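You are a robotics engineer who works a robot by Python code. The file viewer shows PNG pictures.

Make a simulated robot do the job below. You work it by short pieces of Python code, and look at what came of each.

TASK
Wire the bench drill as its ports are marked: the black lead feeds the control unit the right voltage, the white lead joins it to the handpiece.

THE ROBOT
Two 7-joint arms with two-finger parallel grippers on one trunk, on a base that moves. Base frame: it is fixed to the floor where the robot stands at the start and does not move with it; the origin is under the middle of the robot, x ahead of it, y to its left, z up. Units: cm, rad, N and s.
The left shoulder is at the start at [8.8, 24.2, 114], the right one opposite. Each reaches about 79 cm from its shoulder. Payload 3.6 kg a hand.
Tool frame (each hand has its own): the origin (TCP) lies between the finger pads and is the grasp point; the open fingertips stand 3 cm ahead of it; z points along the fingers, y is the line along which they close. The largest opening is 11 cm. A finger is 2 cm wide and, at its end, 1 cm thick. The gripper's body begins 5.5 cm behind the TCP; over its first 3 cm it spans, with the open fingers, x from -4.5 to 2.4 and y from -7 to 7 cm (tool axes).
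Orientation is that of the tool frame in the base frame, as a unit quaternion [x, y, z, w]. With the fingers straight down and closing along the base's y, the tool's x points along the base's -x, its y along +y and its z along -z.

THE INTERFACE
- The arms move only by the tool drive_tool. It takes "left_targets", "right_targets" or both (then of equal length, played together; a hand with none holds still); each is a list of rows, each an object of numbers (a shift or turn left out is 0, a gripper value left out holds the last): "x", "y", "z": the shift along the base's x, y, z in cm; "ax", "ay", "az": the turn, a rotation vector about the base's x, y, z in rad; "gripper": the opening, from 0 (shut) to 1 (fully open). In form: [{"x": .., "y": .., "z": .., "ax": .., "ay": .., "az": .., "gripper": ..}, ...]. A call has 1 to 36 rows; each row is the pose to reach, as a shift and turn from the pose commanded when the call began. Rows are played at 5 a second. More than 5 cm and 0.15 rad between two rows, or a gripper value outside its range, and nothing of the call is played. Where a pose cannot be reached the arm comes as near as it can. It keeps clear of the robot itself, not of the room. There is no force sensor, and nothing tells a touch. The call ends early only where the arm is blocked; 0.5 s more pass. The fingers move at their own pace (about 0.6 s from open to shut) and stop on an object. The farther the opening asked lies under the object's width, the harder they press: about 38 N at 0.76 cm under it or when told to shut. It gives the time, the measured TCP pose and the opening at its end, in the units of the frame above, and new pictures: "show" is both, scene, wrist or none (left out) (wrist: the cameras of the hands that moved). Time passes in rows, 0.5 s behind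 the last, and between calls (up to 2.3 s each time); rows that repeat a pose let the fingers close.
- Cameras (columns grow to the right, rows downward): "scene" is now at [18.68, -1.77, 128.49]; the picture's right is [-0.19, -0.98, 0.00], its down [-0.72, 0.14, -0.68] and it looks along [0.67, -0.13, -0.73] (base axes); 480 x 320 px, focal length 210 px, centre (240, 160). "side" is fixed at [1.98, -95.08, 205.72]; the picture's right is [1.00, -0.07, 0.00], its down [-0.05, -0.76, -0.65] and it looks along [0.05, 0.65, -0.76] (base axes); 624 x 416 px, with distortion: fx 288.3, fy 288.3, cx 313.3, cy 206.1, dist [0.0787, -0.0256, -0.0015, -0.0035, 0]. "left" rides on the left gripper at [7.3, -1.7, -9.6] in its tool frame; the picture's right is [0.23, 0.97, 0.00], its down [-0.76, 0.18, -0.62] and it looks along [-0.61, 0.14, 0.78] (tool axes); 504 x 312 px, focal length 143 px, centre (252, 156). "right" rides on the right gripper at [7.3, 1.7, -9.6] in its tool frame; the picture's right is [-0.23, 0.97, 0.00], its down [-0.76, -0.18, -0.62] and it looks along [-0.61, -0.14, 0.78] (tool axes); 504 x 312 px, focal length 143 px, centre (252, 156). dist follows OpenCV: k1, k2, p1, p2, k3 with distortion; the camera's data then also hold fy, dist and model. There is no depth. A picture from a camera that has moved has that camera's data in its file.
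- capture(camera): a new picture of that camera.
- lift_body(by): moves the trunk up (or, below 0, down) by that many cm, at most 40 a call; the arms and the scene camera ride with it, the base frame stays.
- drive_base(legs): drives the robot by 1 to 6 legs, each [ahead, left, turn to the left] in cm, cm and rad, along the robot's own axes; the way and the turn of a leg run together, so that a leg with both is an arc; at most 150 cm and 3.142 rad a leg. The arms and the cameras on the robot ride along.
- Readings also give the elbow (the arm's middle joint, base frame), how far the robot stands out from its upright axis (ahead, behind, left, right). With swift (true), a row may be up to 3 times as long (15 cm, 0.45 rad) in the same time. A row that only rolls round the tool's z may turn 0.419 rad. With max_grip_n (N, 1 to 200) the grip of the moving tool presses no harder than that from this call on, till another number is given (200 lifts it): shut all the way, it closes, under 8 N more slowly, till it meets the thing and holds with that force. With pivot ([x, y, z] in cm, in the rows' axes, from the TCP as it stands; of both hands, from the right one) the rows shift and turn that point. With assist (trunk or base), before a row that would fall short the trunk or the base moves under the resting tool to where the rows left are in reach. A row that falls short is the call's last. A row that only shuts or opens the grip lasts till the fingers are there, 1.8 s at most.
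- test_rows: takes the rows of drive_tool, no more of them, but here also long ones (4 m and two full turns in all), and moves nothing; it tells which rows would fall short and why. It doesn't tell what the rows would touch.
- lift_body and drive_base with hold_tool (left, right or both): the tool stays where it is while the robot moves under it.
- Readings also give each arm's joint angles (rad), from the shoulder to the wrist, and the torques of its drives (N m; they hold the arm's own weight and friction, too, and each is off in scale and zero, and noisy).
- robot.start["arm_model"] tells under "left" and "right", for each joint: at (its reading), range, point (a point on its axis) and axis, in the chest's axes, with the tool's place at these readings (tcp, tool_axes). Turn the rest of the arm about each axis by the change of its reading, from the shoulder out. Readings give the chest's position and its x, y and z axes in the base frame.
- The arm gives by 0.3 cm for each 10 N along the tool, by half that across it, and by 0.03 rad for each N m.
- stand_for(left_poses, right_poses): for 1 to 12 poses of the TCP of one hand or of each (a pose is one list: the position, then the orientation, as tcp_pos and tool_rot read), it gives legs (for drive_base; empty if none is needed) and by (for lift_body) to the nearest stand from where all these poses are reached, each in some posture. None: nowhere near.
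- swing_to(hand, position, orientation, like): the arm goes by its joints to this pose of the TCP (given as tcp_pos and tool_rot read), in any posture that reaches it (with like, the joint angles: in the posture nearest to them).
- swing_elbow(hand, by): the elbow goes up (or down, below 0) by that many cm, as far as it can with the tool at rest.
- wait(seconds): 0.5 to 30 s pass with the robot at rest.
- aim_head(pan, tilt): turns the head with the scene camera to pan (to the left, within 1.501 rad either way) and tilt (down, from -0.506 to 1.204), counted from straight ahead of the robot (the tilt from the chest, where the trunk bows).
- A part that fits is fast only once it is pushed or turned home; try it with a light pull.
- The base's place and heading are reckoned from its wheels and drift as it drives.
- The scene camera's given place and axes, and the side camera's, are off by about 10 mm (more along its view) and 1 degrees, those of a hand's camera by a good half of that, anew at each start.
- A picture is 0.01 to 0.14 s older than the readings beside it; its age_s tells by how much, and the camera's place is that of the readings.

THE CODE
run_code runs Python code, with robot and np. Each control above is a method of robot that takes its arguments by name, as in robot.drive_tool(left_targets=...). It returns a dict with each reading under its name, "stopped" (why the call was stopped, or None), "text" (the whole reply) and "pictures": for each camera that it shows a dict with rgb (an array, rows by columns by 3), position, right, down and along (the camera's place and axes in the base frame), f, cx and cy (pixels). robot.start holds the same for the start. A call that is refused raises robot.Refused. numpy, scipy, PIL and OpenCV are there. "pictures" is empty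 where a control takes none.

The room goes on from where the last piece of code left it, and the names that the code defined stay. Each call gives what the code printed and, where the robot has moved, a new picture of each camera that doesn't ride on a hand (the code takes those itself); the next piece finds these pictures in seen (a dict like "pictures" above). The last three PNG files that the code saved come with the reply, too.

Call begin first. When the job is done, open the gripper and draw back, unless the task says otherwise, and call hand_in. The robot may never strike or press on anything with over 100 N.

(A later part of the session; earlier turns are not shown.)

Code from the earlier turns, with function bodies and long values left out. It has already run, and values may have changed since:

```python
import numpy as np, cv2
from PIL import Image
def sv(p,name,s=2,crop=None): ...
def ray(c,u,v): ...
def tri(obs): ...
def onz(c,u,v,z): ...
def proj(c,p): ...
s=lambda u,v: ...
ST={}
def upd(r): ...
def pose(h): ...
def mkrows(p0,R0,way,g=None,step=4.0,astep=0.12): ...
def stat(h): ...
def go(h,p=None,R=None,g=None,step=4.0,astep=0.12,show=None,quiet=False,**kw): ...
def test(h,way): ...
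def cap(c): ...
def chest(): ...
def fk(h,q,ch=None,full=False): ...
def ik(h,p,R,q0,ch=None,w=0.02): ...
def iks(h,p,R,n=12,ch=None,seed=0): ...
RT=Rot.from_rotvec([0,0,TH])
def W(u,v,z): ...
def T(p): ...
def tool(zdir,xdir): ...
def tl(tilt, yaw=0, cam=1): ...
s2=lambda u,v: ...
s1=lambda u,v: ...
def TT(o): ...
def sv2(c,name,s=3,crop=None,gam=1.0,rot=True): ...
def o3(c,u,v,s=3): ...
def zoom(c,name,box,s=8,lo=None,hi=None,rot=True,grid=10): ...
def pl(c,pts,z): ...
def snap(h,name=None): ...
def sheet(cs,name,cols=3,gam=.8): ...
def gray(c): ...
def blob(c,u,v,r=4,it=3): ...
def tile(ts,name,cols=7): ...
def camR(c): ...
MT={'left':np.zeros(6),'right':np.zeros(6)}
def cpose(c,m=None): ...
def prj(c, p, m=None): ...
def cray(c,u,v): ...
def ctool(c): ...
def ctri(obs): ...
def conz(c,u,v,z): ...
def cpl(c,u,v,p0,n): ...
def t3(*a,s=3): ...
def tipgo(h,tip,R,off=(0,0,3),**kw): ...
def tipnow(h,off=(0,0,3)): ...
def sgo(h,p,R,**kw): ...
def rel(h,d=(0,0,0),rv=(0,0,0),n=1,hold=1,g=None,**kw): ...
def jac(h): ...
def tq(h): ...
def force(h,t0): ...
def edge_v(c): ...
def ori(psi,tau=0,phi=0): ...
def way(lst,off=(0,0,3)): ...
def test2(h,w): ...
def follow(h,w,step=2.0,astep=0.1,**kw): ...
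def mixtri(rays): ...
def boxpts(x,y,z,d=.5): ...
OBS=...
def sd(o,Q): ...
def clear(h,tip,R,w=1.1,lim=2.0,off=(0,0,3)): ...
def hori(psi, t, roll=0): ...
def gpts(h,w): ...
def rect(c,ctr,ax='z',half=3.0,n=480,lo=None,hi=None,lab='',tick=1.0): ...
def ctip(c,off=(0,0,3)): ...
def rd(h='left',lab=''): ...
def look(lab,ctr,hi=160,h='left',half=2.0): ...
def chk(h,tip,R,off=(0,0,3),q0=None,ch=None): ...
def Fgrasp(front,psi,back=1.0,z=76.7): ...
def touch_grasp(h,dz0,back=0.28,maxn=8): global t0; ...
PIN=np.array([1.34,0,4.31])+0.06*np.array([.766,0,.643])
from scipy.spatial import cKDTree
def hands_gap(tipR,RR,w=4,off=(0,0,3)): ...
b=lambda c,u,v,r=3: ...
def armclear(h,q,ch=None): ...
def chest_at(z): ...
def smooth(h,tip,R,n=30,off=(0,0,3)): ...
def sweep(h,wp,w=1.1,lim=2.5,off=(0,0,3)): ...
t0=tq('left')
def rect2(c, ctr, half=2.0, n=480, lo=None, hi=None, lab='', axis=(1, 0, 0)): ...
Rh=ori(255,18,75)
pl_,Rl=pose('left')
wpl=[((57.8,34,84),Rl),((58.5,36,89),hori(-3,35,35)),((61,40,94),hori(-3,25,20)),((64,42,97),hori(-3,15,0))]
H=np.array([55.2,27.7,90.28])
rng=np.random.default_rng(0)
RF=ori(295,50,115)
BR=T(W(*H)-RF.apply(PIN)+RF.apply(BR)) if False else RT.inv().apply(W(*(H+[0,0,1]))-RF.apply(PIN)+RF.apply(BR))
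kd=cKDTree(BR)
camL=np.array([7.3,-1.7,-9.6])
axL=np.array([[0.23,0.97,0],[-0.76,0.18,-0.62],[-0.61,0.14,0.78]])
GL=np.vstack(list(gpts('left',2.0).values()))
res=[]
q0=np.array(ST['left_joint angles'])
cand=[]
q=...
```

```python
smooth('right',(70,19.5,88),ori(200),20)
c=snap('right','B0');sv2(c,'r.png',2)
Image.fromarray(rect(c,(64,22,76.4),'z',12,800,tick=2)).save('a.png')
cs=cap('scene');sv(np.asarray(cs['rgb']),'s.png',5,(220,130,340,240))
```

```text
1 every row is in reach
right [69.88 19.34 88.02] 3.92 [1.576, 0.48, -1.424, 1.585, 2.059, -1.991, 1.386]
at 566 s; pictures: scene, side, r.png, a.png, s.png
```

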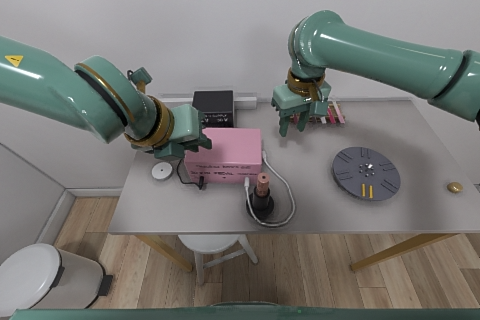

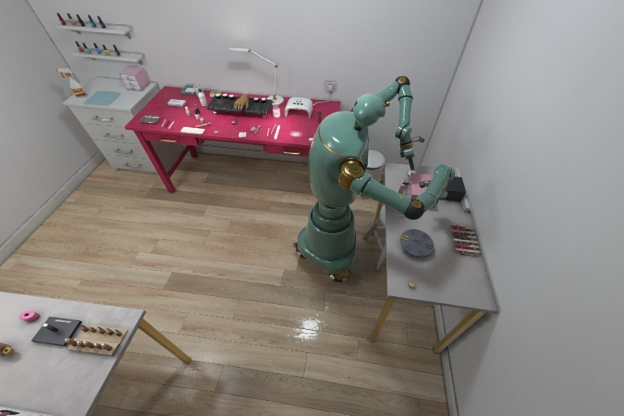

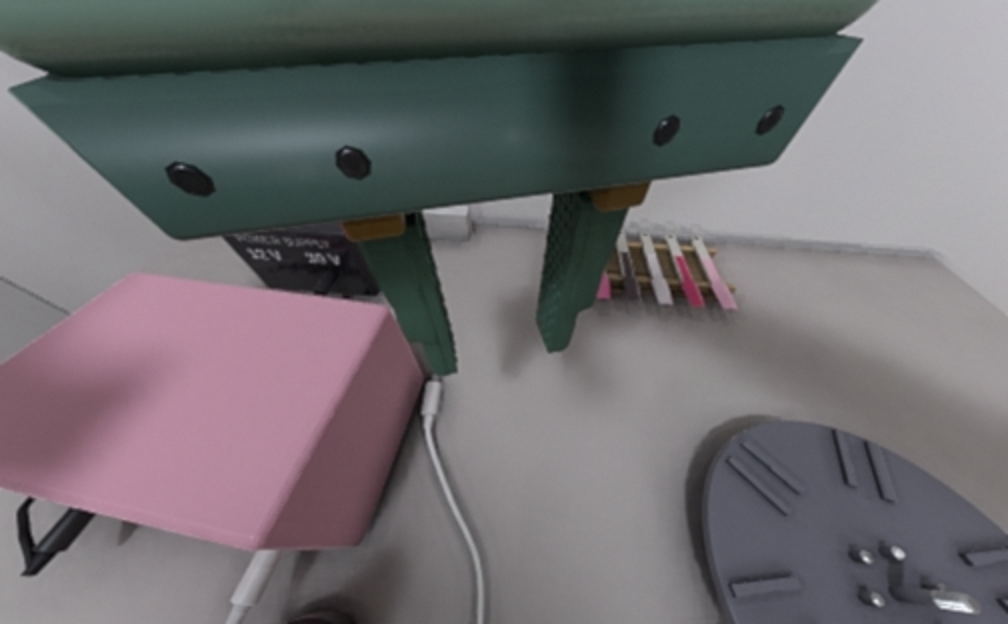

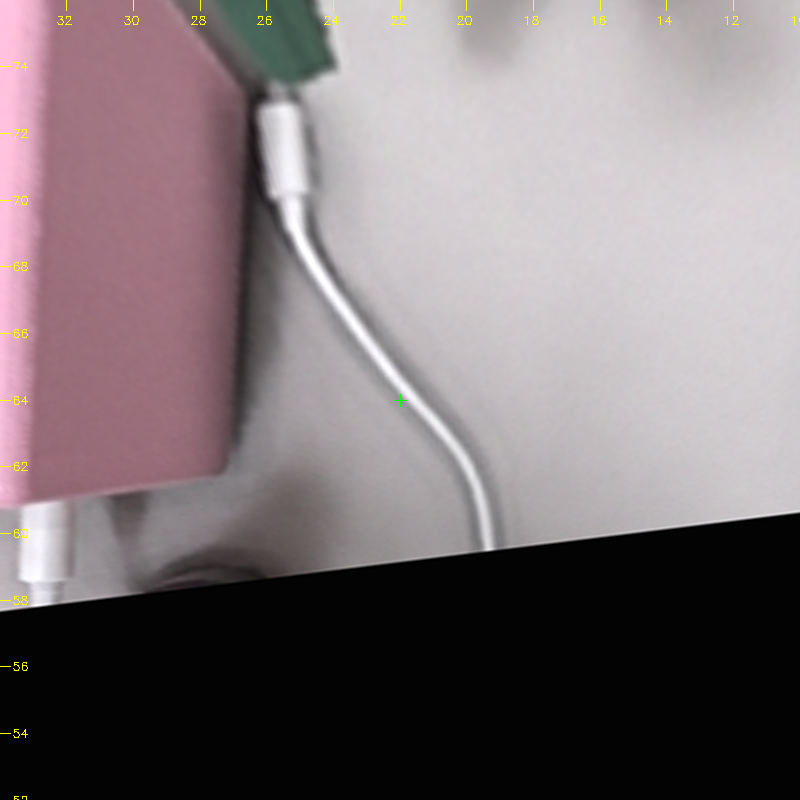

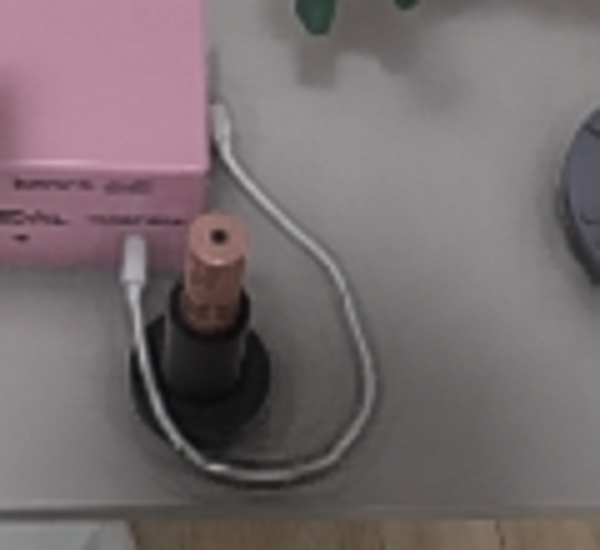

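```python
OBS['aplug']=('b',(57.5,61.7),(30.2,31.6),(78.6,79.9))
for tip in [(64.0,21.8,76.3),(63.2,21.1,76.3),(65,22.5,76.3)]:
    for R in (ori(218),ori(218,10,128),ori(205),ori(218,12,90)):
        print(tip,clear('right',tip,R,2.0,3.0))
for tip in [(60.5,14.5,76.8),(61,15,76.8)]:
    print(tip,clear('right',tip,ori(218),1,3.0));chk('right',tip,ori(218))
for psi,fr in [(45,(69.5,22,76.7)),(30,(70,20,76.7)),(55,(68.5,22.5,76.7))]:
    tip=Fgrasp(fr,psi,1.05,76.7);R=hori(psi,40);print(psi,clear('right',tip,R,2.4,3.0));chk('right',tip,R)
```

```text
(64.0, 21.8, 76.3) [(-0.68, 'body', 'pink'), (0.2, 'fing', 'table'), (2.3, 'fing', 'pink'), (2.9, 'body', 'tube')]
(64.0, 21.8, 76.3) [(-0.15, 'fing', 'table'), (0.55, 'body', 'pink'), (2.6, 'fing', 'pink')]
(64.0, 21.8, 76.3) [(-0.8, 'body', 'pink'), (0.2, 'fing', 'table'), (2.19, 'fing', 'pink'), (2.83, 'body', 'tube')]
(64.0, 21.8, 76.3) [(-0.26, 'fing', 'table'), (1.22, 'body', 'pink'), (2.77, 'fing', 'pink')]
(63.2, 21.1, 76.3) [(0.02, 'body', 'pink'), (0.2, 'fing', 'table'), (2.9, 'body', 'tube'), (3.0, 'fing', 'pink')]
(63.2, 21.1, 76.3) [(-0.15, 'fing', 'table'), (1.25, 'body', 'pink')]
(63.2, 21.1, 76.3) [(-0.1, 'body', 'pink'), (0.2, 'fing', 'table'), (2.56, 'body', 'tube'), (2.89, 'fing', 'pink')]
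(63.2, 21.1, 76.3) [(-0.26, 'fing', 'table'), (1.92, 'body', 'pink')]
(65, 22.5, 76.3) [(-1.15, 'body', 'pink'), (0.2, 'fing', 'table'), (1.6, 'fing', 'pink')]
(65, 22.5, 76.3) [(-0.15, 'body', 'pink'), (-0.15, 'fing', 'table'), (1.9, 'fing', 'pink')]
(65, 22.5, 76.3) [(-1.15, 'body', 'pink'), (0.2, 'fing', 'table'), (1.49, 'fing', 'pink')]
(65, 22.5, 76.3) [(-0.26, 'fing', 'table'), (0.52, 'body', 'pink'), (2.07, 'fing', 'pink')]
(60.5, 14.5, 76.8) [(0.7, 'fing', 'table'), (2.38, 'body', 'carousel')]
(60.5, 14.5, 76.8) [ 1.28  0.72 -1.46  1.93  1.72 -1.8   1.1 ] 0.0 0.0 elbow [ 47.52 -11.15 102.21]
(61, 15, 76.8) [(0.7, 'fing', 'table'), (2.47, 'body', 'carousel')]
(61, 15, 76.8) [ 1.28  0.7  -1.46  1.9   1.72 -1.81  1.09] 0.0 0.0 elbow [ 47.92 -10.61 102.13]
45 [(-0.04, 'fing', 'table'), (2.05, 'body', 'carousel')]
(np.float64(68.75753787975412), np.float64(21.257537879754125), 76.7) [ 1.9   0.52 -2.55  1.9   2.84  0.47  1.9 ] 0.31 0.065 elbow [ 53.    -6.68 115.27]
30 [(-0.04, 'fing', 'table'), (1.61, 'body', 'carousel')]
(np.float64(69.09067332602633), np.float64(19.475), 76.7) [ 1.88  0.52 -2.55  1.98  2.84  0.79  1.9 ] 0.58 0.1 elbow [ 53.03  -6.69 114.51]
55 [(-0.04, 'fing', 'table'), (1.54, 'body', 'carousel')]
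(np.float64(67.8977447418314), np.float64(21.639890353496558), 76.7) [ 1.92  0.53 -2.55  1.87  2.84  0.27  1.87] 0.16 0.033 elbow [ 52.81  -6.99 115.73]
at 566 s; pictures: none, as the robot has not moved
```

```python
for tip in [(63.2,21.1,76.6),(62,20,76.6)]:
    for R in (ori(218,20,38),ori(218,25,38),ori(225,20,45),ori(218,20,55)):
        print(tip,clear('right',tip,R,2.0,3.5))
for psi,fr in [(45,(69.5,22,76.7)),(25,(70,20,76.7)),(0,(70,18,76.7))]:
    tip=Fgrasp(fr,psi,1.05,76.7);tip=tuple(float(round(x,1)) for x in tip)
    print(psi)
    sweep('right',[((68,18,88),ori(270)),((68,18,88),ori(330)),((68,18,88),ori(360+psi)),((68,18,85),hori(psi,20)),(tip,hori(psi,40))],2.4,2.5)
```

```text
(63.2, 21.1, 76.6) [(0.16, 'fing', 'table'), (2.52, 'body', 'pink'), (2.89, 'body', 'tube'), (3.46, 'fing', 'pink')]
(63.2, 21.1, 76.6) [(0.08, 'fing', 'table'), (2.9, 'body', 'tube'), (3.04, 'body', 'pink')]
(63.2, 21.1, 76.6) [(0.16, 'fing', 'table'), (2.62, 'body', 'pink'), (3.19, 'body', 'tube')]
(63.2, 21.1, 76.6) [(-0.03, 'fing', 'table'), (2.92, 'body', 'pink')]
(62, 20, 76.6) [(0.16, 'fing', 'table'), (3.17, 'body', 'tube')]
(62, 20, 76.6) [(0.08, 'fing', 'table'), (3.23, 'body', 'tube')]
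(62, 20, 76.6) [(0.16, 'fing', 'table'), (3.34, 'body', 'tube')]
(62, 20, 76.6) [(-0.03, 'fing', 'table')]
45
(68, 18, 88) [ 1.43  0.52 -1.24  1.68  2.07 -2.19  0.28] 0.0 {}
(68, 18, 88) [ 1.31  0.47 -1.06  1.68  2.1  -2.4  -0.67] 0.0 {}
(68, 18, 88) [ 1.16  0.37 -0.84  1.68  2.22 -2.78 -1.75] 0.0 {}
(68, 18, 85) [ 0.67  0.12 -0.28  1.94  1.62 -2.71 -2.27] 0.0 {}
(68.8, 21.3, 76.7) [ 0.39  0.28 -0.37  1.91  1.03 -1.56 -2.98] 0.0 {('fing', 'table'): -0.04, ('body', 'carousel'): 2.09, ('fore', 'carousel'): 5.5}
25
(68, 18, 88) [ 1.43  0.52 -1.24  1.68  2.07 -2.19  0.28] 0.0 {}
(68, 18, 88) [ 1.31  0.47 -1.06  1.68  2.1  -2.4  -0.67] 0.0 {}
(68, 18, 88) [ 1.2   0.4  -0.9   1.68  2.17 -2.66 -1.48] 0.0 {}
(68, 18, 85) [ 0.77  0.34 -0.55  1.99  1.51 -2.43 -1.89] 0.0 {}
(69.0, 19.6, 76.7) [ 0.44  0.42 -0.59  1.99  0.75 -1.48 -2.42] 0.0 {('fing', 'table'): -0.04, ('body', 'carousel'): 2.37}
0
(68, 18, 88) [ 1.43  0.52 -1.24  1.68  2.07 -2.19  0.28] 0.0 {}
(68, 18, 88) [ 1.31  0.47 -1.06  1.68  2.1  -2.4  -0.67] 0.0 {}
(68, 18, 88) [ 1.25  0.44 -0.97  1.68  2.12 -2.53 -1.12] 0.0 {}
(68, 18, 85) [ 0.95  0.46 -0.85  1.98  1.53 -2.37 -1.27] 0.0 {}
(69.0, 18.0, 76.7) [ 0.73  0.56 -1.05  1.99  0.65 -1.72 -1.51] 0.0 {('fing', 'table'): -0.04, ('fore', 'hp'): 4.1}
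at 566 s; pictures: none, as the robot has not moved
```

```python
Rp=ori(219,20,39)
for tip in [(64.6,22.2,76.5),(64.2,21.9,76.5)]: print(tip,clear('right',tip,Rp,2.0,3.5))
rel('right',g=0.18,hold=2)
sweep('right',[((64.6,21,83),Rp),((64.6,22.2,78),Rp)],2,2.5)
smooth('right',(64.6,21,83),Rp,14);smooth('right',(64.6,22.2,78),Rp,12)
c=snap('right');sv2(c,'r.png',2);print(ctip(c))
Image.fromarray(rect(c,(64.6,22.2,76.3),'z',4,640,tick=1)).save('a.png')
```

```text
(64.6, 22.2, 76.5) [(0.06, 'fing', 'table'), (1.06, 'body', 'pink'), (2.38, 'fing', 'pink'), (2.9, 'body', 'tube')]
(64.2, 21.9, 76.5) [(0.06, 'fing', 'table'), (1.54, 'body', 'pink'), (2.68, 'fing', 'pink'), (2.88, 'body', 'tube')]
(64.6, 21, 83) [ 1.26  0.7  -1.32  2.05  1.49 -1.65  1.11] 0.0 {}
(64.6, 22.2, 78) [ 1.17  0.65 -1.37  1.96  1.34 -1.55  1.06] 0.0 {('body', 'pink'): 1.41, ('fing', 'table'): 1.56, ('fing', 'pink'): 2.38}
1 every row is in reach
right [64.44 21.14 82.97] 2.02 [1.264, 0.691, -1.328, 2.051, 1.491, -1.653, 1.121]
1 every row is in reach
right [64.8  22.11 78.08] 2.02 [1.168, 0.642, -1.354, 1.96, 1.349, -1.56, 1.052]
[64.63 22.15 78.06]
at 573 s; pictures: scene, side, r.png, a.png
```

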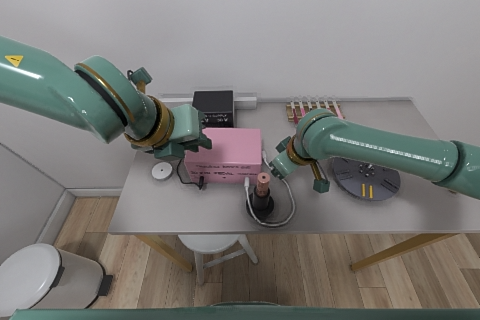

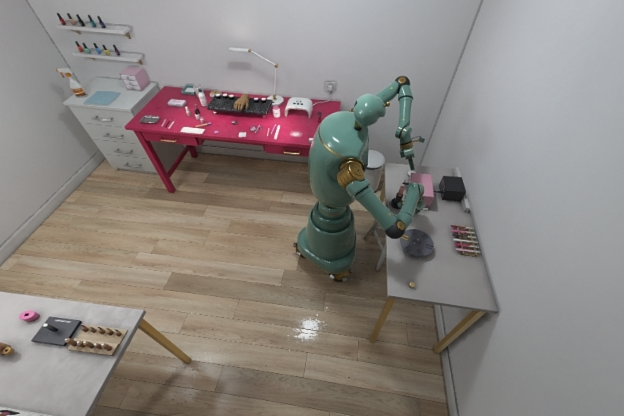

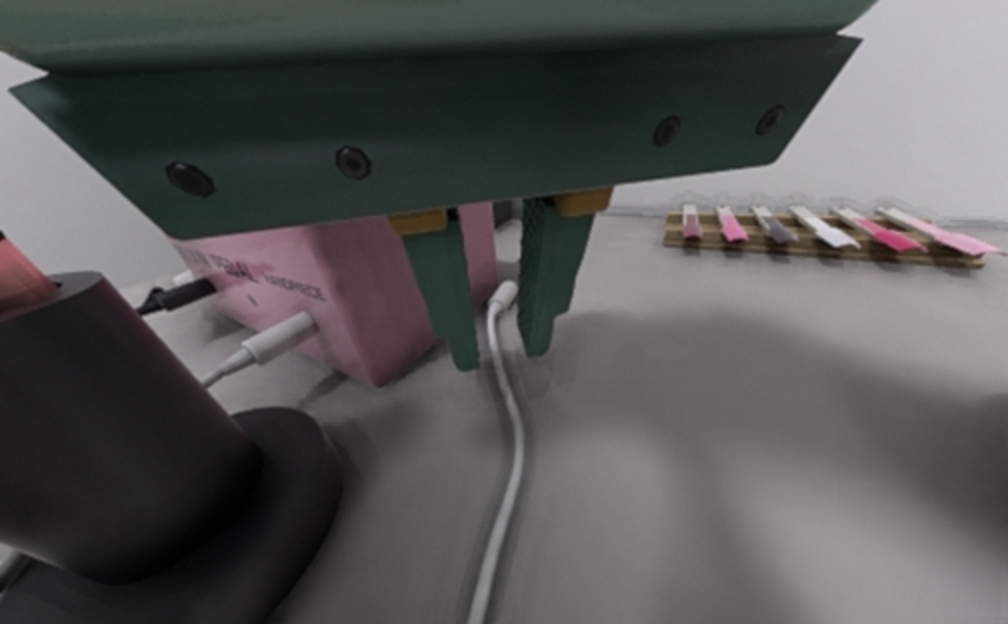

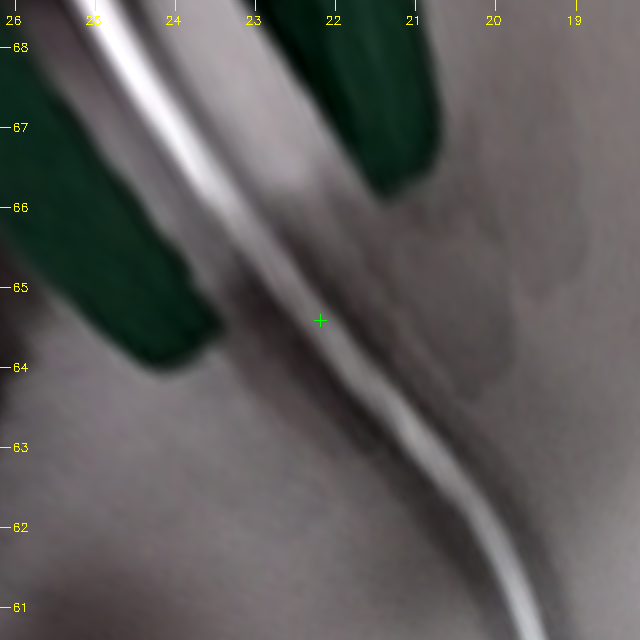

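```python
touch_grasp('right',-1.2,maxn=9)
rel('right',(0,0,.26),n=1)
rel('right',g=0,hold=7,max_grip_n=12);print(ST['right_opening'],tipnow('right'),force('right',t0))
c=snap('right');sv2(c,'r.png',2)
```

```text
[64.78 22.28 76.8 ] [64.69 22.22 76.84] [0. 0. 0.] 2.02
-0.1 [64.81 22.21 76.75] [64.55 22.19 76.79] [ 3.36  2.46 -4.4 ] 2.02
0.0 [64.65 22.19 77.01] [ 0.8   0.34 -1.34]
at 578 s; pictures: scene, side, r.png
```

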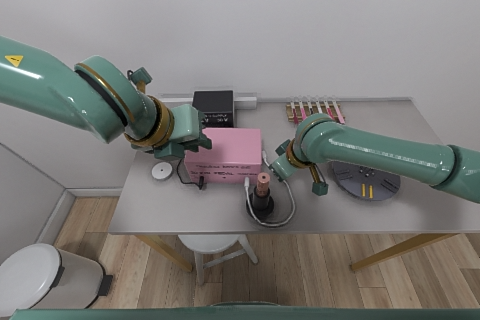

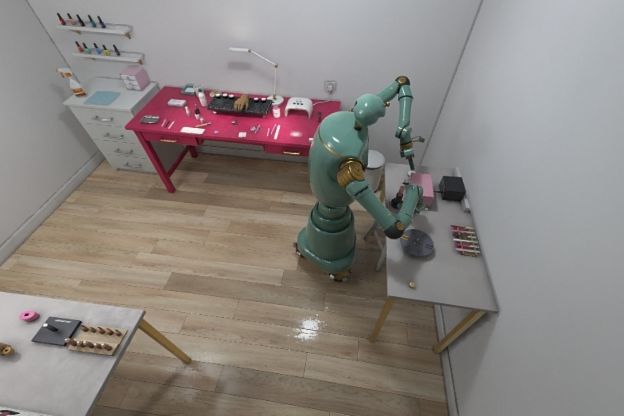

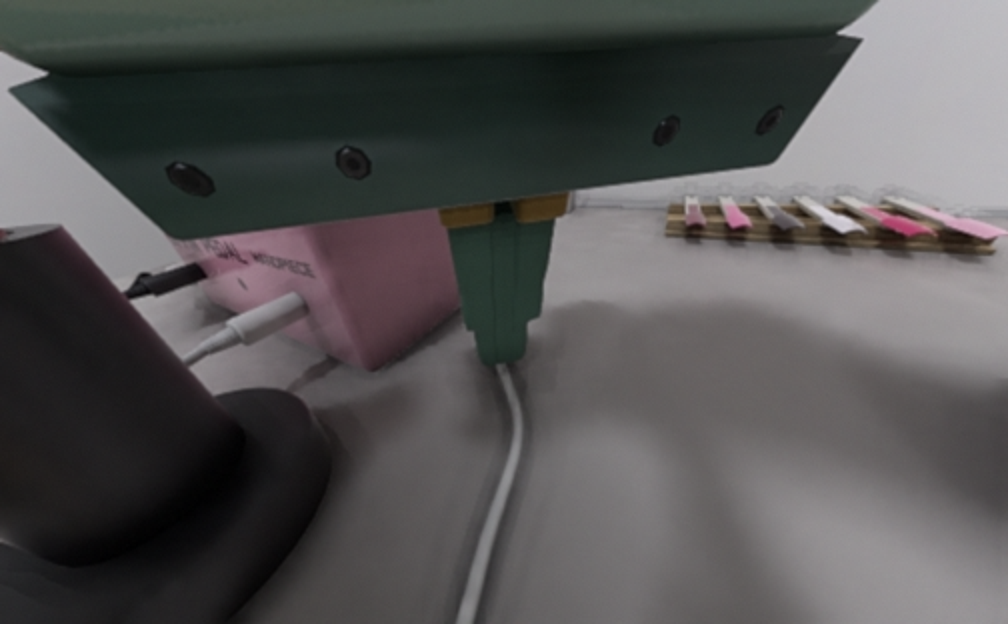

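```python
rel('right',g=0.18,hold=3)
rel('right',(0,0,-.35),n=2);t0=tq('right');rd('right');cz=0
for i in range(9):
    rel('right',(0,0,-.1));cz-=.1;rd('right',lab=round(cz,2))
    if force('right',t0)[2]<-6: break
```

```text
[64.59 22.24 76.69] [64.53 22.11 76.69] [0. 0. 0.] 2.0
-0.1 [64.9  22.2  76.53] [64.58 22.11 76.55] [-4.23 -3.11  3.25] 2.0
-0.2 [64.7  22.17 76.49] [64.54 22.17 76.54] [-3.03 -2.35  2.53] 2.0
-0.3 [64.8  22.07 76.33] [64.66 22.13 76.25] [-0.52  0.43 -0.35] 2.0
-0.4 [64.79 22.08 76.33] [64.64 22.14 76.25] [-3.09 -1.31 -0.58] 1.99
-0.5 [64.78 22.09 76.33] [64.65 22.19 76.38] [-1.83 -1.29 -6.06] 1.98
at 583 s; pictures: scene, side
```

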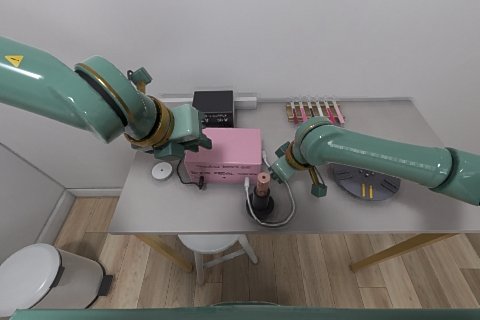

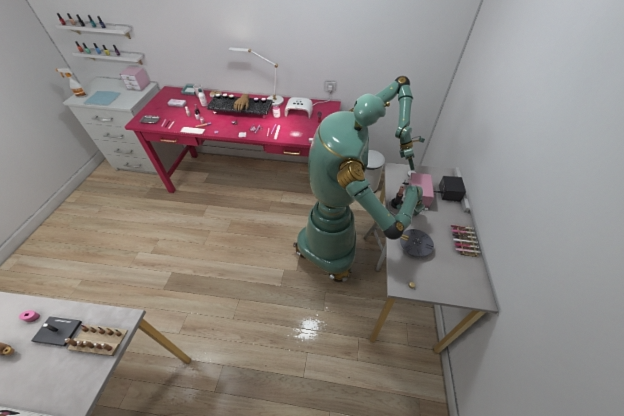

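```python
rel('right',(0,0,.2),n=1)
rel('right',g=0,hold=7,max_grip_n=12);print(ST['right_opening'],tipnow('right'),force('right',t0))
c=snap('right');sv2(c,'r.png',2)
```

```text
0.29 [64.78 22.11 76.33] [ 0.8   0.02 -1.36]
at 586 s; pictures: scene, side, r.png
```

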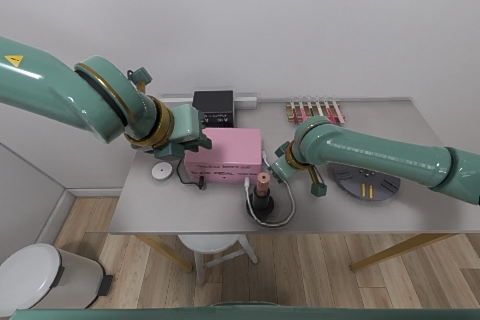

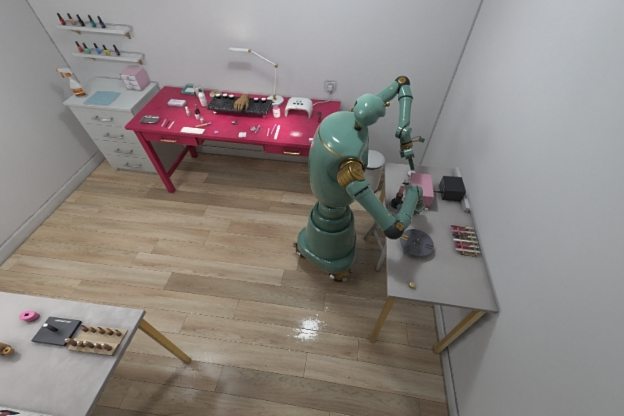

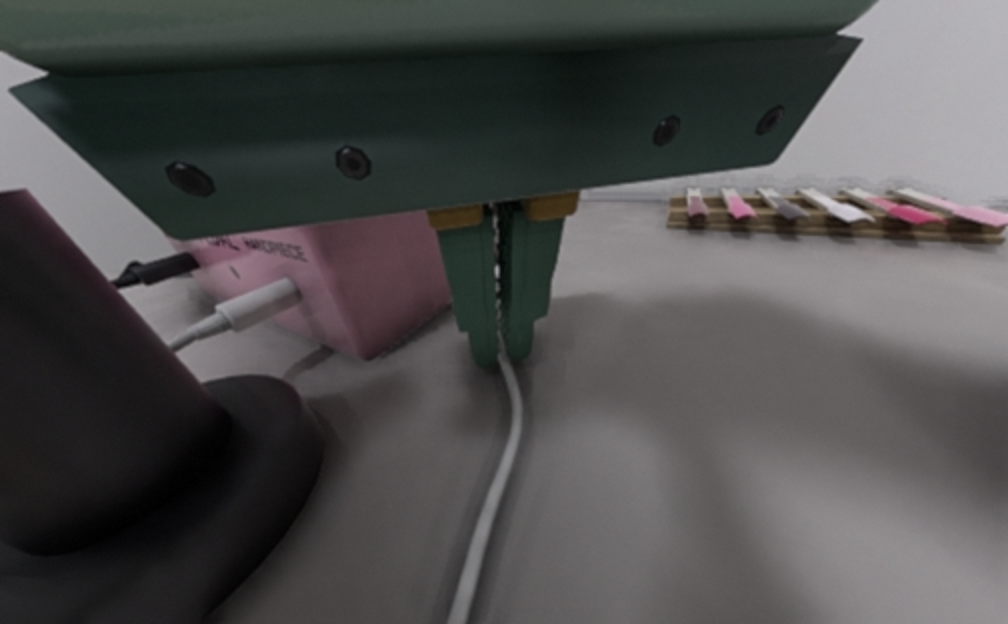

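```python
smooth('right',(64.8,20.5,80),Rp,12)
c1=snap('right')
smooth('right',(66,18.5,86.5),ori(200,12,20),18)
c=snap('right');sv2(c1,'a.png',2);sv2(c,'r.png',2);print(force('right',t0))
cs=cap('scene');sv(np.asarray(cs['rgb']),'s.png',5,(220,130,340,240))
```

```text
1 every row is in reach
right [64.71 20.53 80.02] 0.29 [1.196, 0.698, -1.335, 2.014, 1.396, -1.583, 1.052]
1 every row is in reach
right [66.04 18.59 86.55] 0.29 [1.44, 0.658, -1.372, 1.969, 1.758, -1.864, 1.51]
[ 8.73  3.12 -1.31]
at 593 s; pictures: scene, side, a.png, r.png, s.png
```

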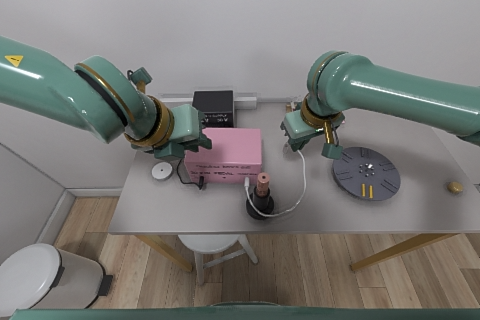

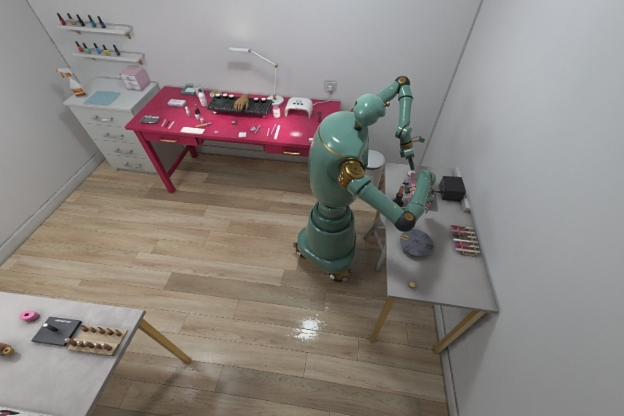

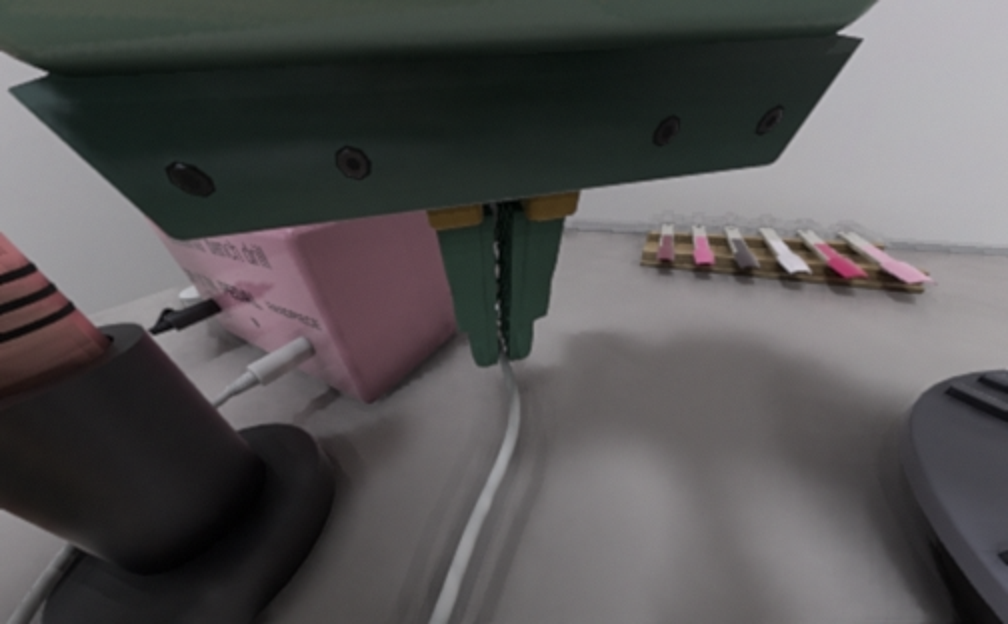

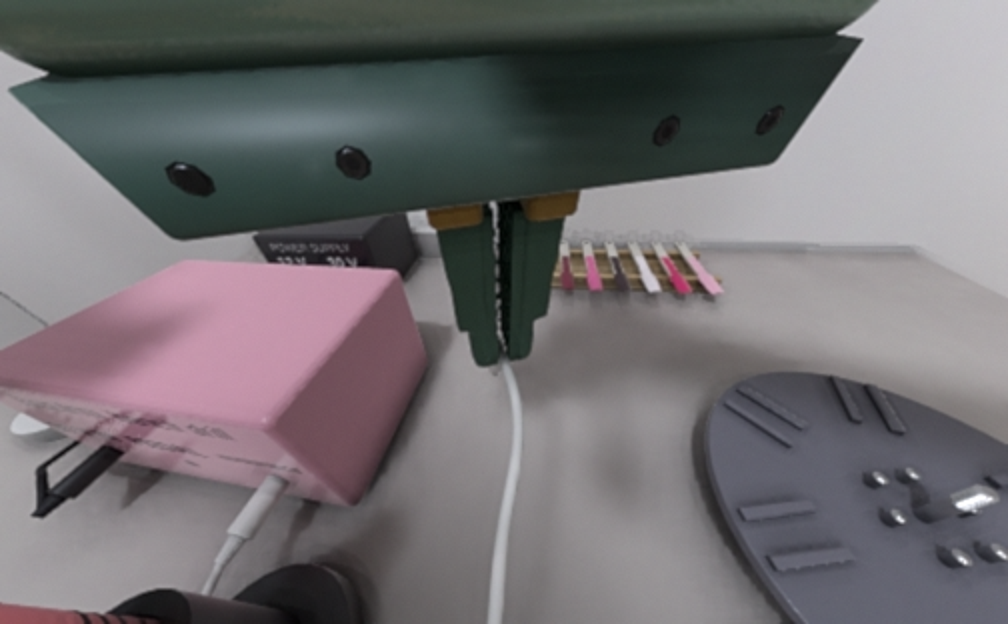

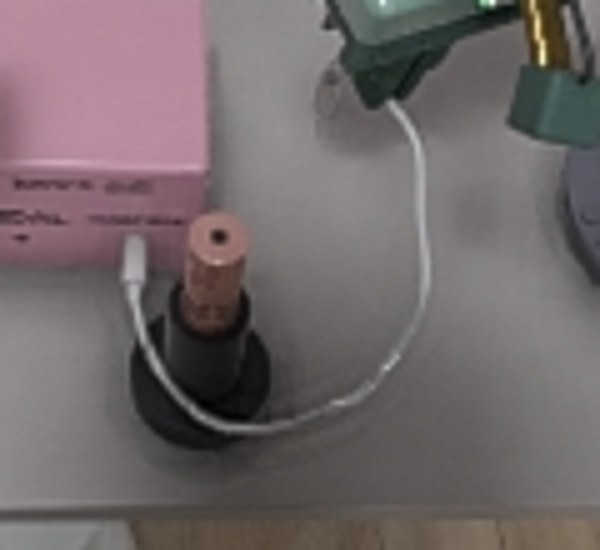

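```python
Rq=ori(195,15,15)
print(clear('right',(61.5,16.8,76.7),Rq,2.0,3.5))
smooth('right',(65,17.5,82),Rq,12)
smooth('right',(61.8,16.8,76.8),Rq,16)
rel('right',g=0.18,hold=3)
rel('right',(0,0,4),n=5)
c=snap('right','B1');sv2(c,'r.png',2)
Image.fromarray(rect(c,(67,18,76.5),'z',6,720,tick=1)).save('a.png')
cs=cap('scene');sv(np.asarray(cs['rgb']),'s.png',5,(220,130,340,240))
```

```text
[(0.34, 'fing', 'table')]
1 every row is in reach
right [64.94 17.63 82.01] 0.29 [1.3, 0.698, -1.375, 2.016, 1.546, -1.789, 1.574]
1 every row is in reach
right [61.74 16.53 76.64] 0.29 [1.161, 0.747, -1.415, 2.07, 1.347, -1.691, 1.559]
at 605 s; pictures: scene, side, r.png, a.png, s.png
```

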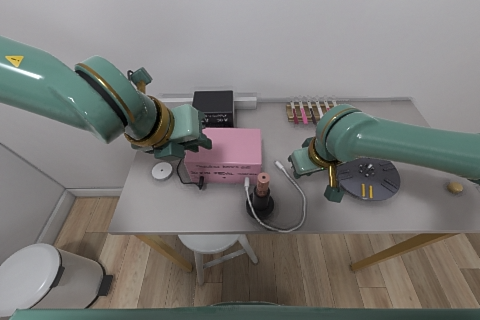

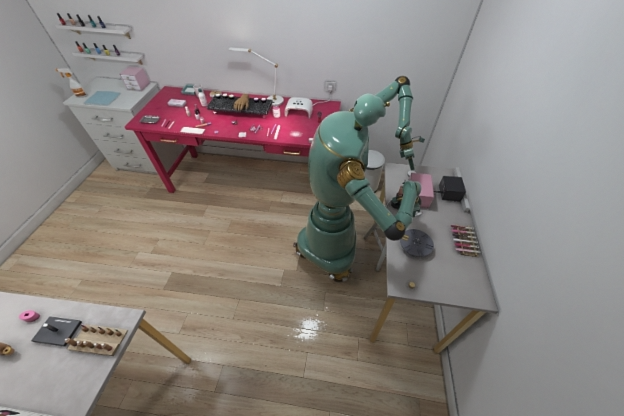

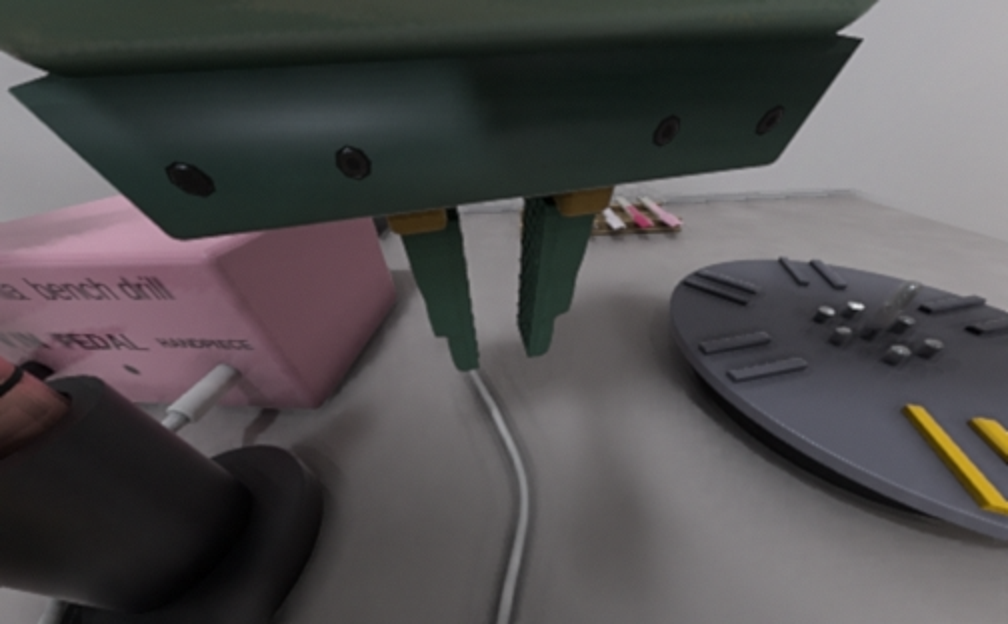

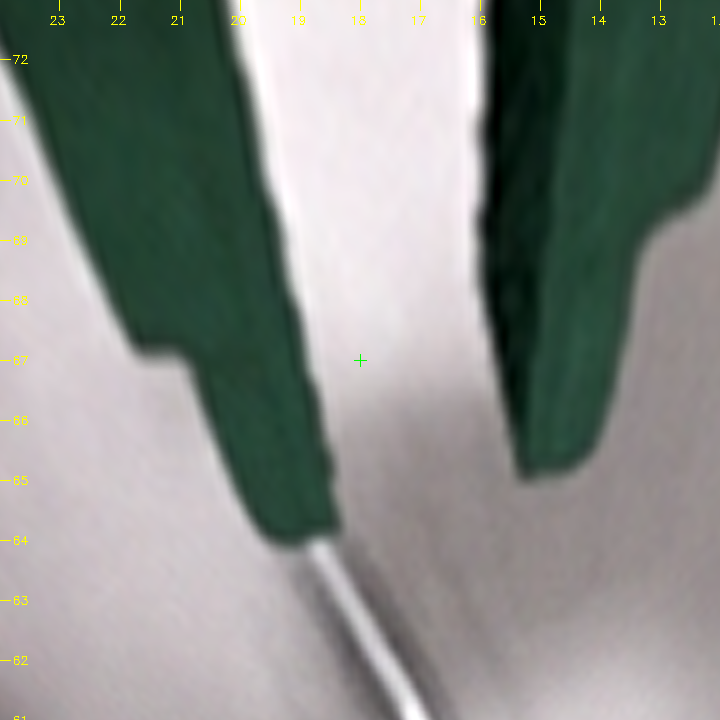

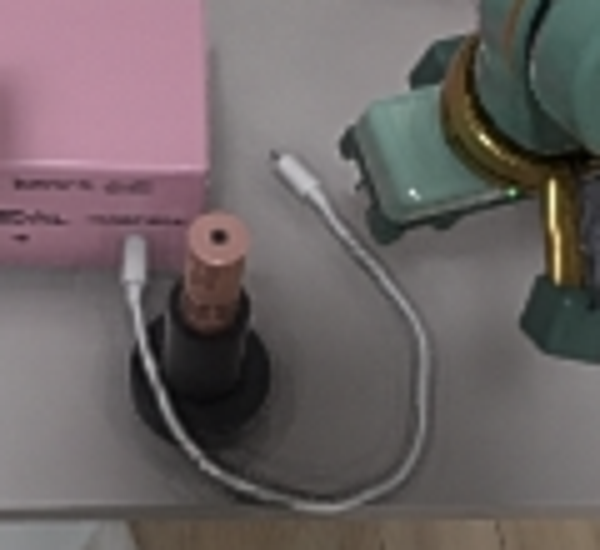

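```python
smooth('right',(66,17,88),ori(215),14)
c=snap('right','B2');Image.fromarray(rect(c,(67,21,76.6),'z',4,640,tick=1)).save('a.png')
wp=[((68,17,89),ori(270)),((68,17,89),ori(330)),((68,17,89),ori(385)),((67.5,19,86),hori(33,22)),((67.3,21,80),hori(38,40)),((67.3,21.3,76.7),hori(38,40))]
sweep('right',wp,2.4,3.5)
print(test2('right',way(wp)))
```

```text
1 every row is in reach
right [65.95 16.82 88.13] 2.01 [1.531, 0.613, -1.389, 1.794, 2.077, -2.032, 1.218]
(68, 17, 89) [ 1.44  0.55 -1.22  1.7   2.11 -2.22  0.29] 0.0 {}
(68, 17, 89) [ 1.31  0.49 -1.04  1.7   2.14 -2.45 -0.64] 0.0 {}
(68, 17, 89) [ 1.2   0.42 -0.87  1.7   2.24 -2.73 -1.43] 0.0 {}
(67.5, 19, 86) [ 0.69  0.2  -0.4   2.02  1.54 -2.59 -2.03] 0.0 {}
(67.3, 21, 80) [ 0.36  0.26 -0.36  2.07  0.97 -1.71 -2.75] 0.0 {('fing', 'table'): 3.26}
(67.3, 21.3, 76.7) [ 0.31  0.23 -0.35  2.    0.89 -1.59 -2.86] 0.0 {('fing', 'table'): -0.04, ('body', 'carousel'): 2.8, ('fing', 'pink'): 3.39}
9 right hand would fall short: row 8, 9 (row 8: the arm would meet the robot's body; short by 0.2 cm and 0.227 rad; another posture of the arm reaches the last pose; with assist the robot looks for a place from which the rows are in reach)
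False
at 610 s; pictures: scene, side, a.png
```

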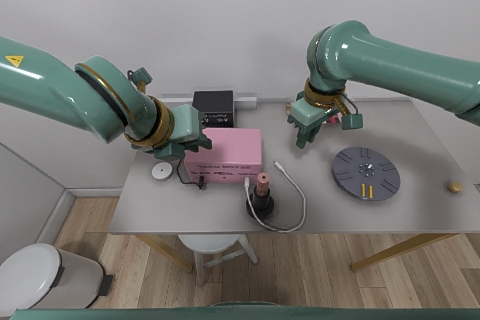

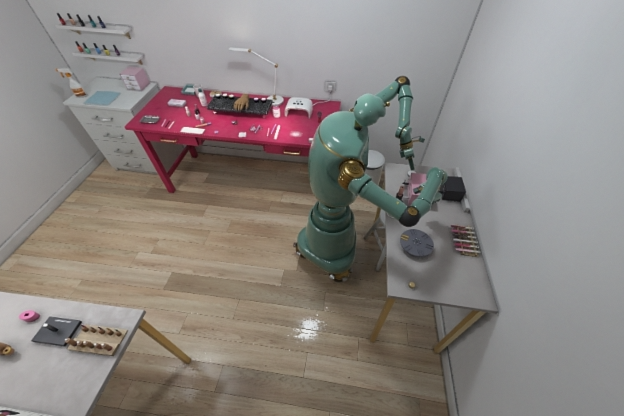

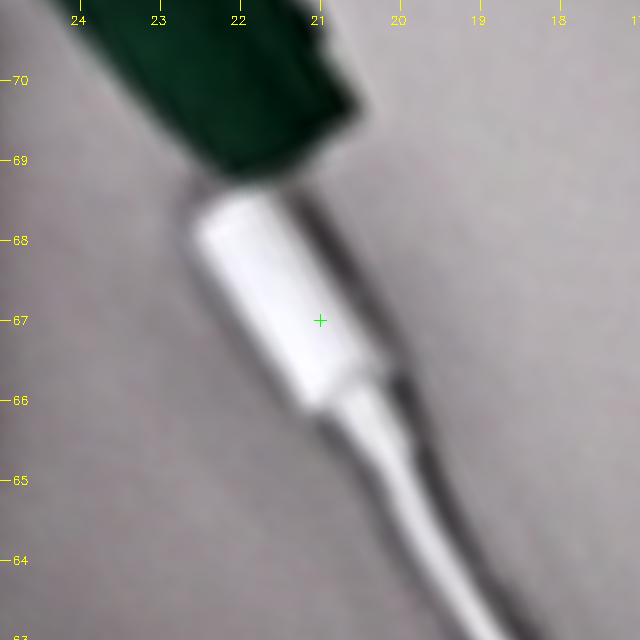

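```python
tipB=tuple(float(round(x,2)) for x in Fgrasp((68.35,22.05),33,1.05,76.7));print(tipB)
RB=hori(33,40)
up=(tipB[0]-.3,tipB[1]-.3,80)
opts={'A':[((68,17,89),ori(270)),((68,17,88),ori(320,12,0)),((68,18,86),hori(-10,30)),((67.5,19,83),hori(15,40)),(up,RB),(tipB,RB)],
'B':[((68,17,89),ori(270)),((68,18,86),ori(270,30,30)),((68,18,85),ori(330,40,33)),(up,RB),(tipB,RB)],
'C':[((68,18,86),ori(215,30,33)),((68,18,85),ori(280,40,33)),((68,18,85),ori(340,40,33)),(up,RB),(tipB,RB)]}
for k,wp in opts.items():
    print(k);sweep('right',wp,2.4,2.5);test2('right',way(wp))
```

```text
(67.47, 21.48, 76.7)
A
(68, 17, 89) [ 1.44  0.55 -1.22  1.7   2.11 -2.22  0.29] 0.0 {}
(68, 17, 88) [ 1.24  0.56 -1.06  1.9   1.84 -2.27 -0.52] 0.0 {}
(68, 18, 86) [ 1.12  0.55 -1.15  2.08  1.38 -2.25 -0.96] 0.0 {}
(67.5, 19, 83) [ 1.    0.74 -1.22  2.18  0.89 -1.62 -1.6 ] 0.0 {}
(67.17, 21.18, 80) [ 1.01  0.78 -1.28  2.09  0.87 -1.23 -2.04] 0.0 {}
(67.47, 21.48, 76.7) [ 0.95  0.75 -1.3   2.01  0.78 -1.15 -2.07] 0.0 {('fing', 'table'): -0.04}
8 every row is in reach
B
(68, 17, 89) [ 1.44  0.55 -1.22  1.7   2.11 -2.22  0.29] 0.0 {}
(68, 18, 86) [ 1.02  0.74 -0.99  2.1   1.35 -1.7   0.06] 0.0 {}
(68, 18, 85) [ 0.98  0.86 -1.08  2.16  1.08 -1.33 -1.04] 0.0 {}
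(67.17, 21.18, 80) [ 1.08  0.8  -1.36  2.09  0.86 -1.2  -2.  ] 0.0 {}
(67.47, 21.48, 76.7) [ 1.02  0.76 -1.38  2.01  0.77 -1.12 -2.02] 0.0 {('fing', 'table'): -0.04}
8 every row is in reach
C
(68, 18, 86) [ 1.19  0.81 -1.19  2.09  1.36 -1.52  1.03] 0.0 {}
(68, 18, 85) [ 1.18  0.91 -1.31  2.16  1.04 -1.22 -0.09] 0.0 {}
(68, 18, 85) [ 1.33  0.93 -1.5   2.16  1.01 -1.13 -1.07] 0.0 {}
(67.17, 21.18, 80) [ 1.39  0.8  -1.73  2.09  0.79 -1.06 -1.8 ] 0.0 {}
(67.47, 21.48, 76.7) [ 1.31  0.77 -1.74  2.01  0.7  -1.   -1.8 ] 0.0 {('fing', 'table'): -0.04}
8 every row is in reach
at 610 s; pictures: scene, side
```

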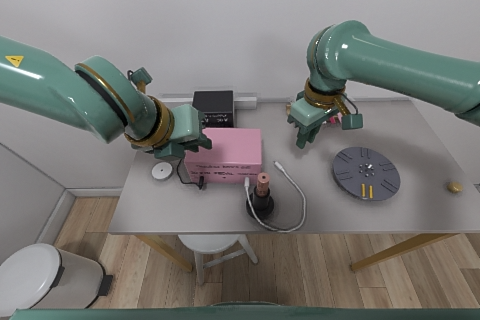

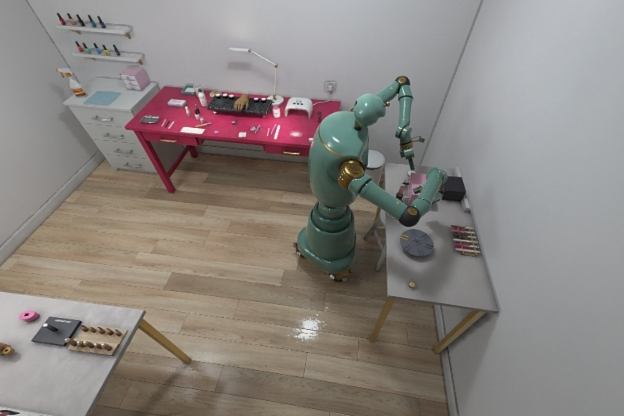

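```python
rel('right',g=0.22,hold=2)
follow('right',way(opts['C'][:4]),2.0,0.1)
c=snap('right','B3');sv2(c,'r.png',2);print(ctip(c))
Image.fromarray(rect(c,(67.5,21.5,76.6),'z',3,600,tick=.5)).save('a.png')
```

```text
7 every row is in reach
3 every row is in reach
right [68.   18.12 84.84] 2.43 [1.152, 0.899, -1.29, 2.166, 1.04, -1.241, -0.08]
4 every row is in reach
right [67.26 21.11 80.19] 2.43 [1.351, 0.805, -1.681, 2.089, 0.812, -1.079, -1.833]
[67.34 21.11 80.15]
at 620 s; pictures: scene, side, r.png, a.png
```

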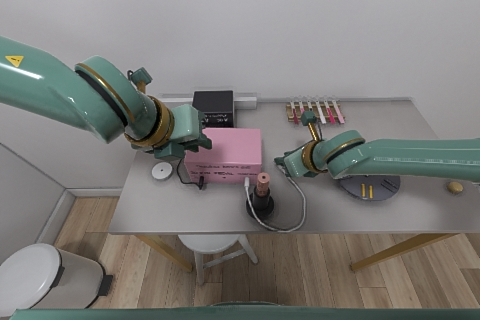

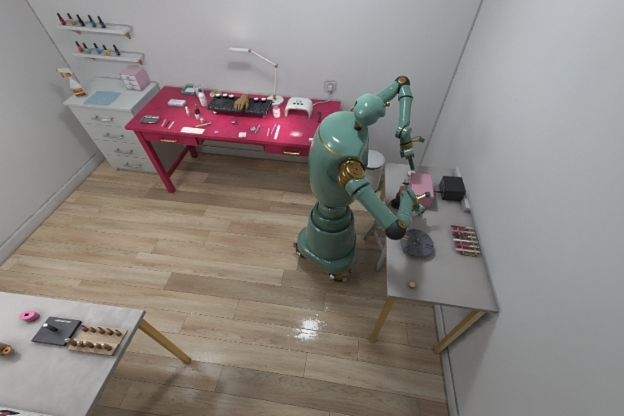

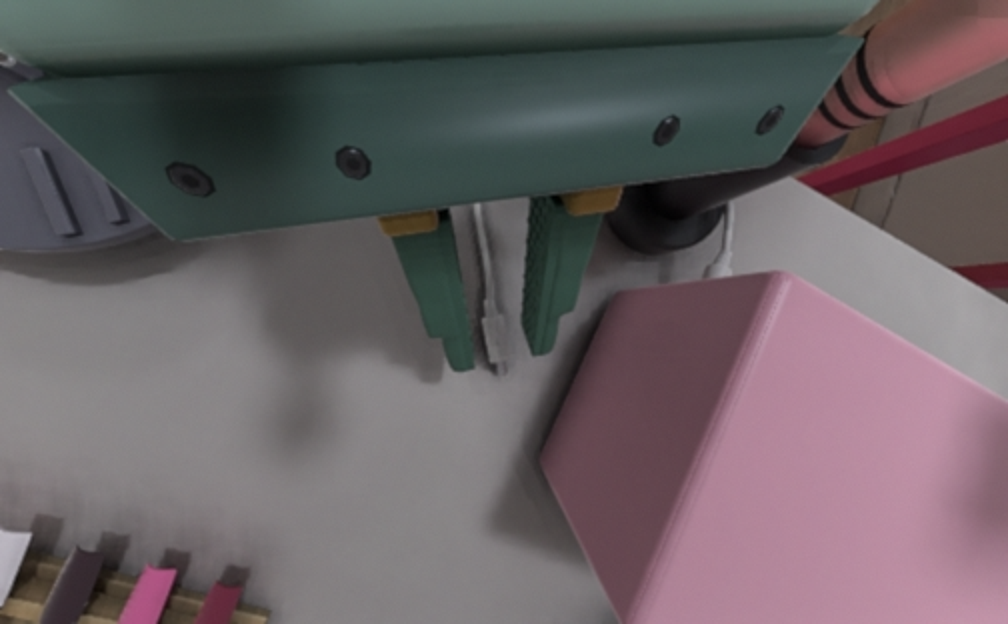

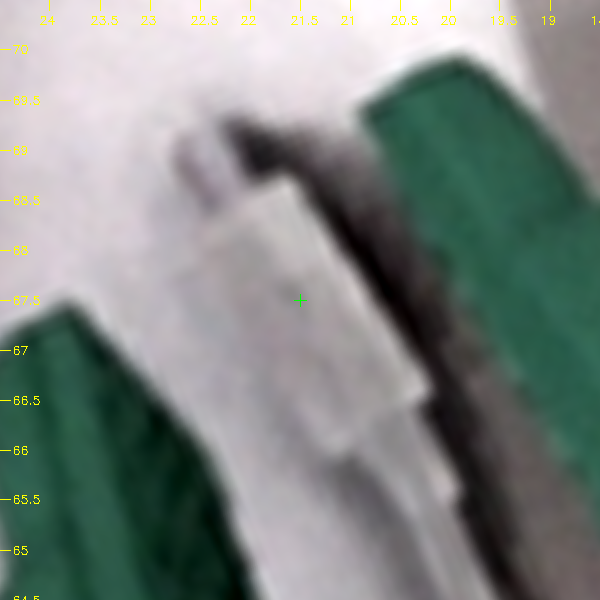

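```python
RB=hori(34,40);F=Fgrasp((68.42,22.07),34,1.05,77.5)
smooth('right',F,RB,12)
c=snap('right');print(F,ctip(c))
def rect3(c,ctr,psi,half=2.5,n=500,lab=''):
    y=np.radians(psi);return rect2(c,ctr,half,n,lab=lab,axis=(np.cos(y),np.sin(y),0))
Image.fromarray(rect(c,(67.55,21.48,76.6),'z',3,600,tick=.5)).save('a.png')
Image.fromarray(rect3(c,(67.55,21.48,76.6),34)).save('b.png')
```

```text
1 every row is in reach
right [67.54 21.38 77.45] 2.43 [1.297, 0.778, -1.691, 2.023, 0.735, -1.011, -1.848]
(np.float64(67.54951054881721), np.float64(21.482847451355717), 77.5) [67.48 21.54 77.5 ]
at 623 s; pictures: scene, side, a.png, b.png
```

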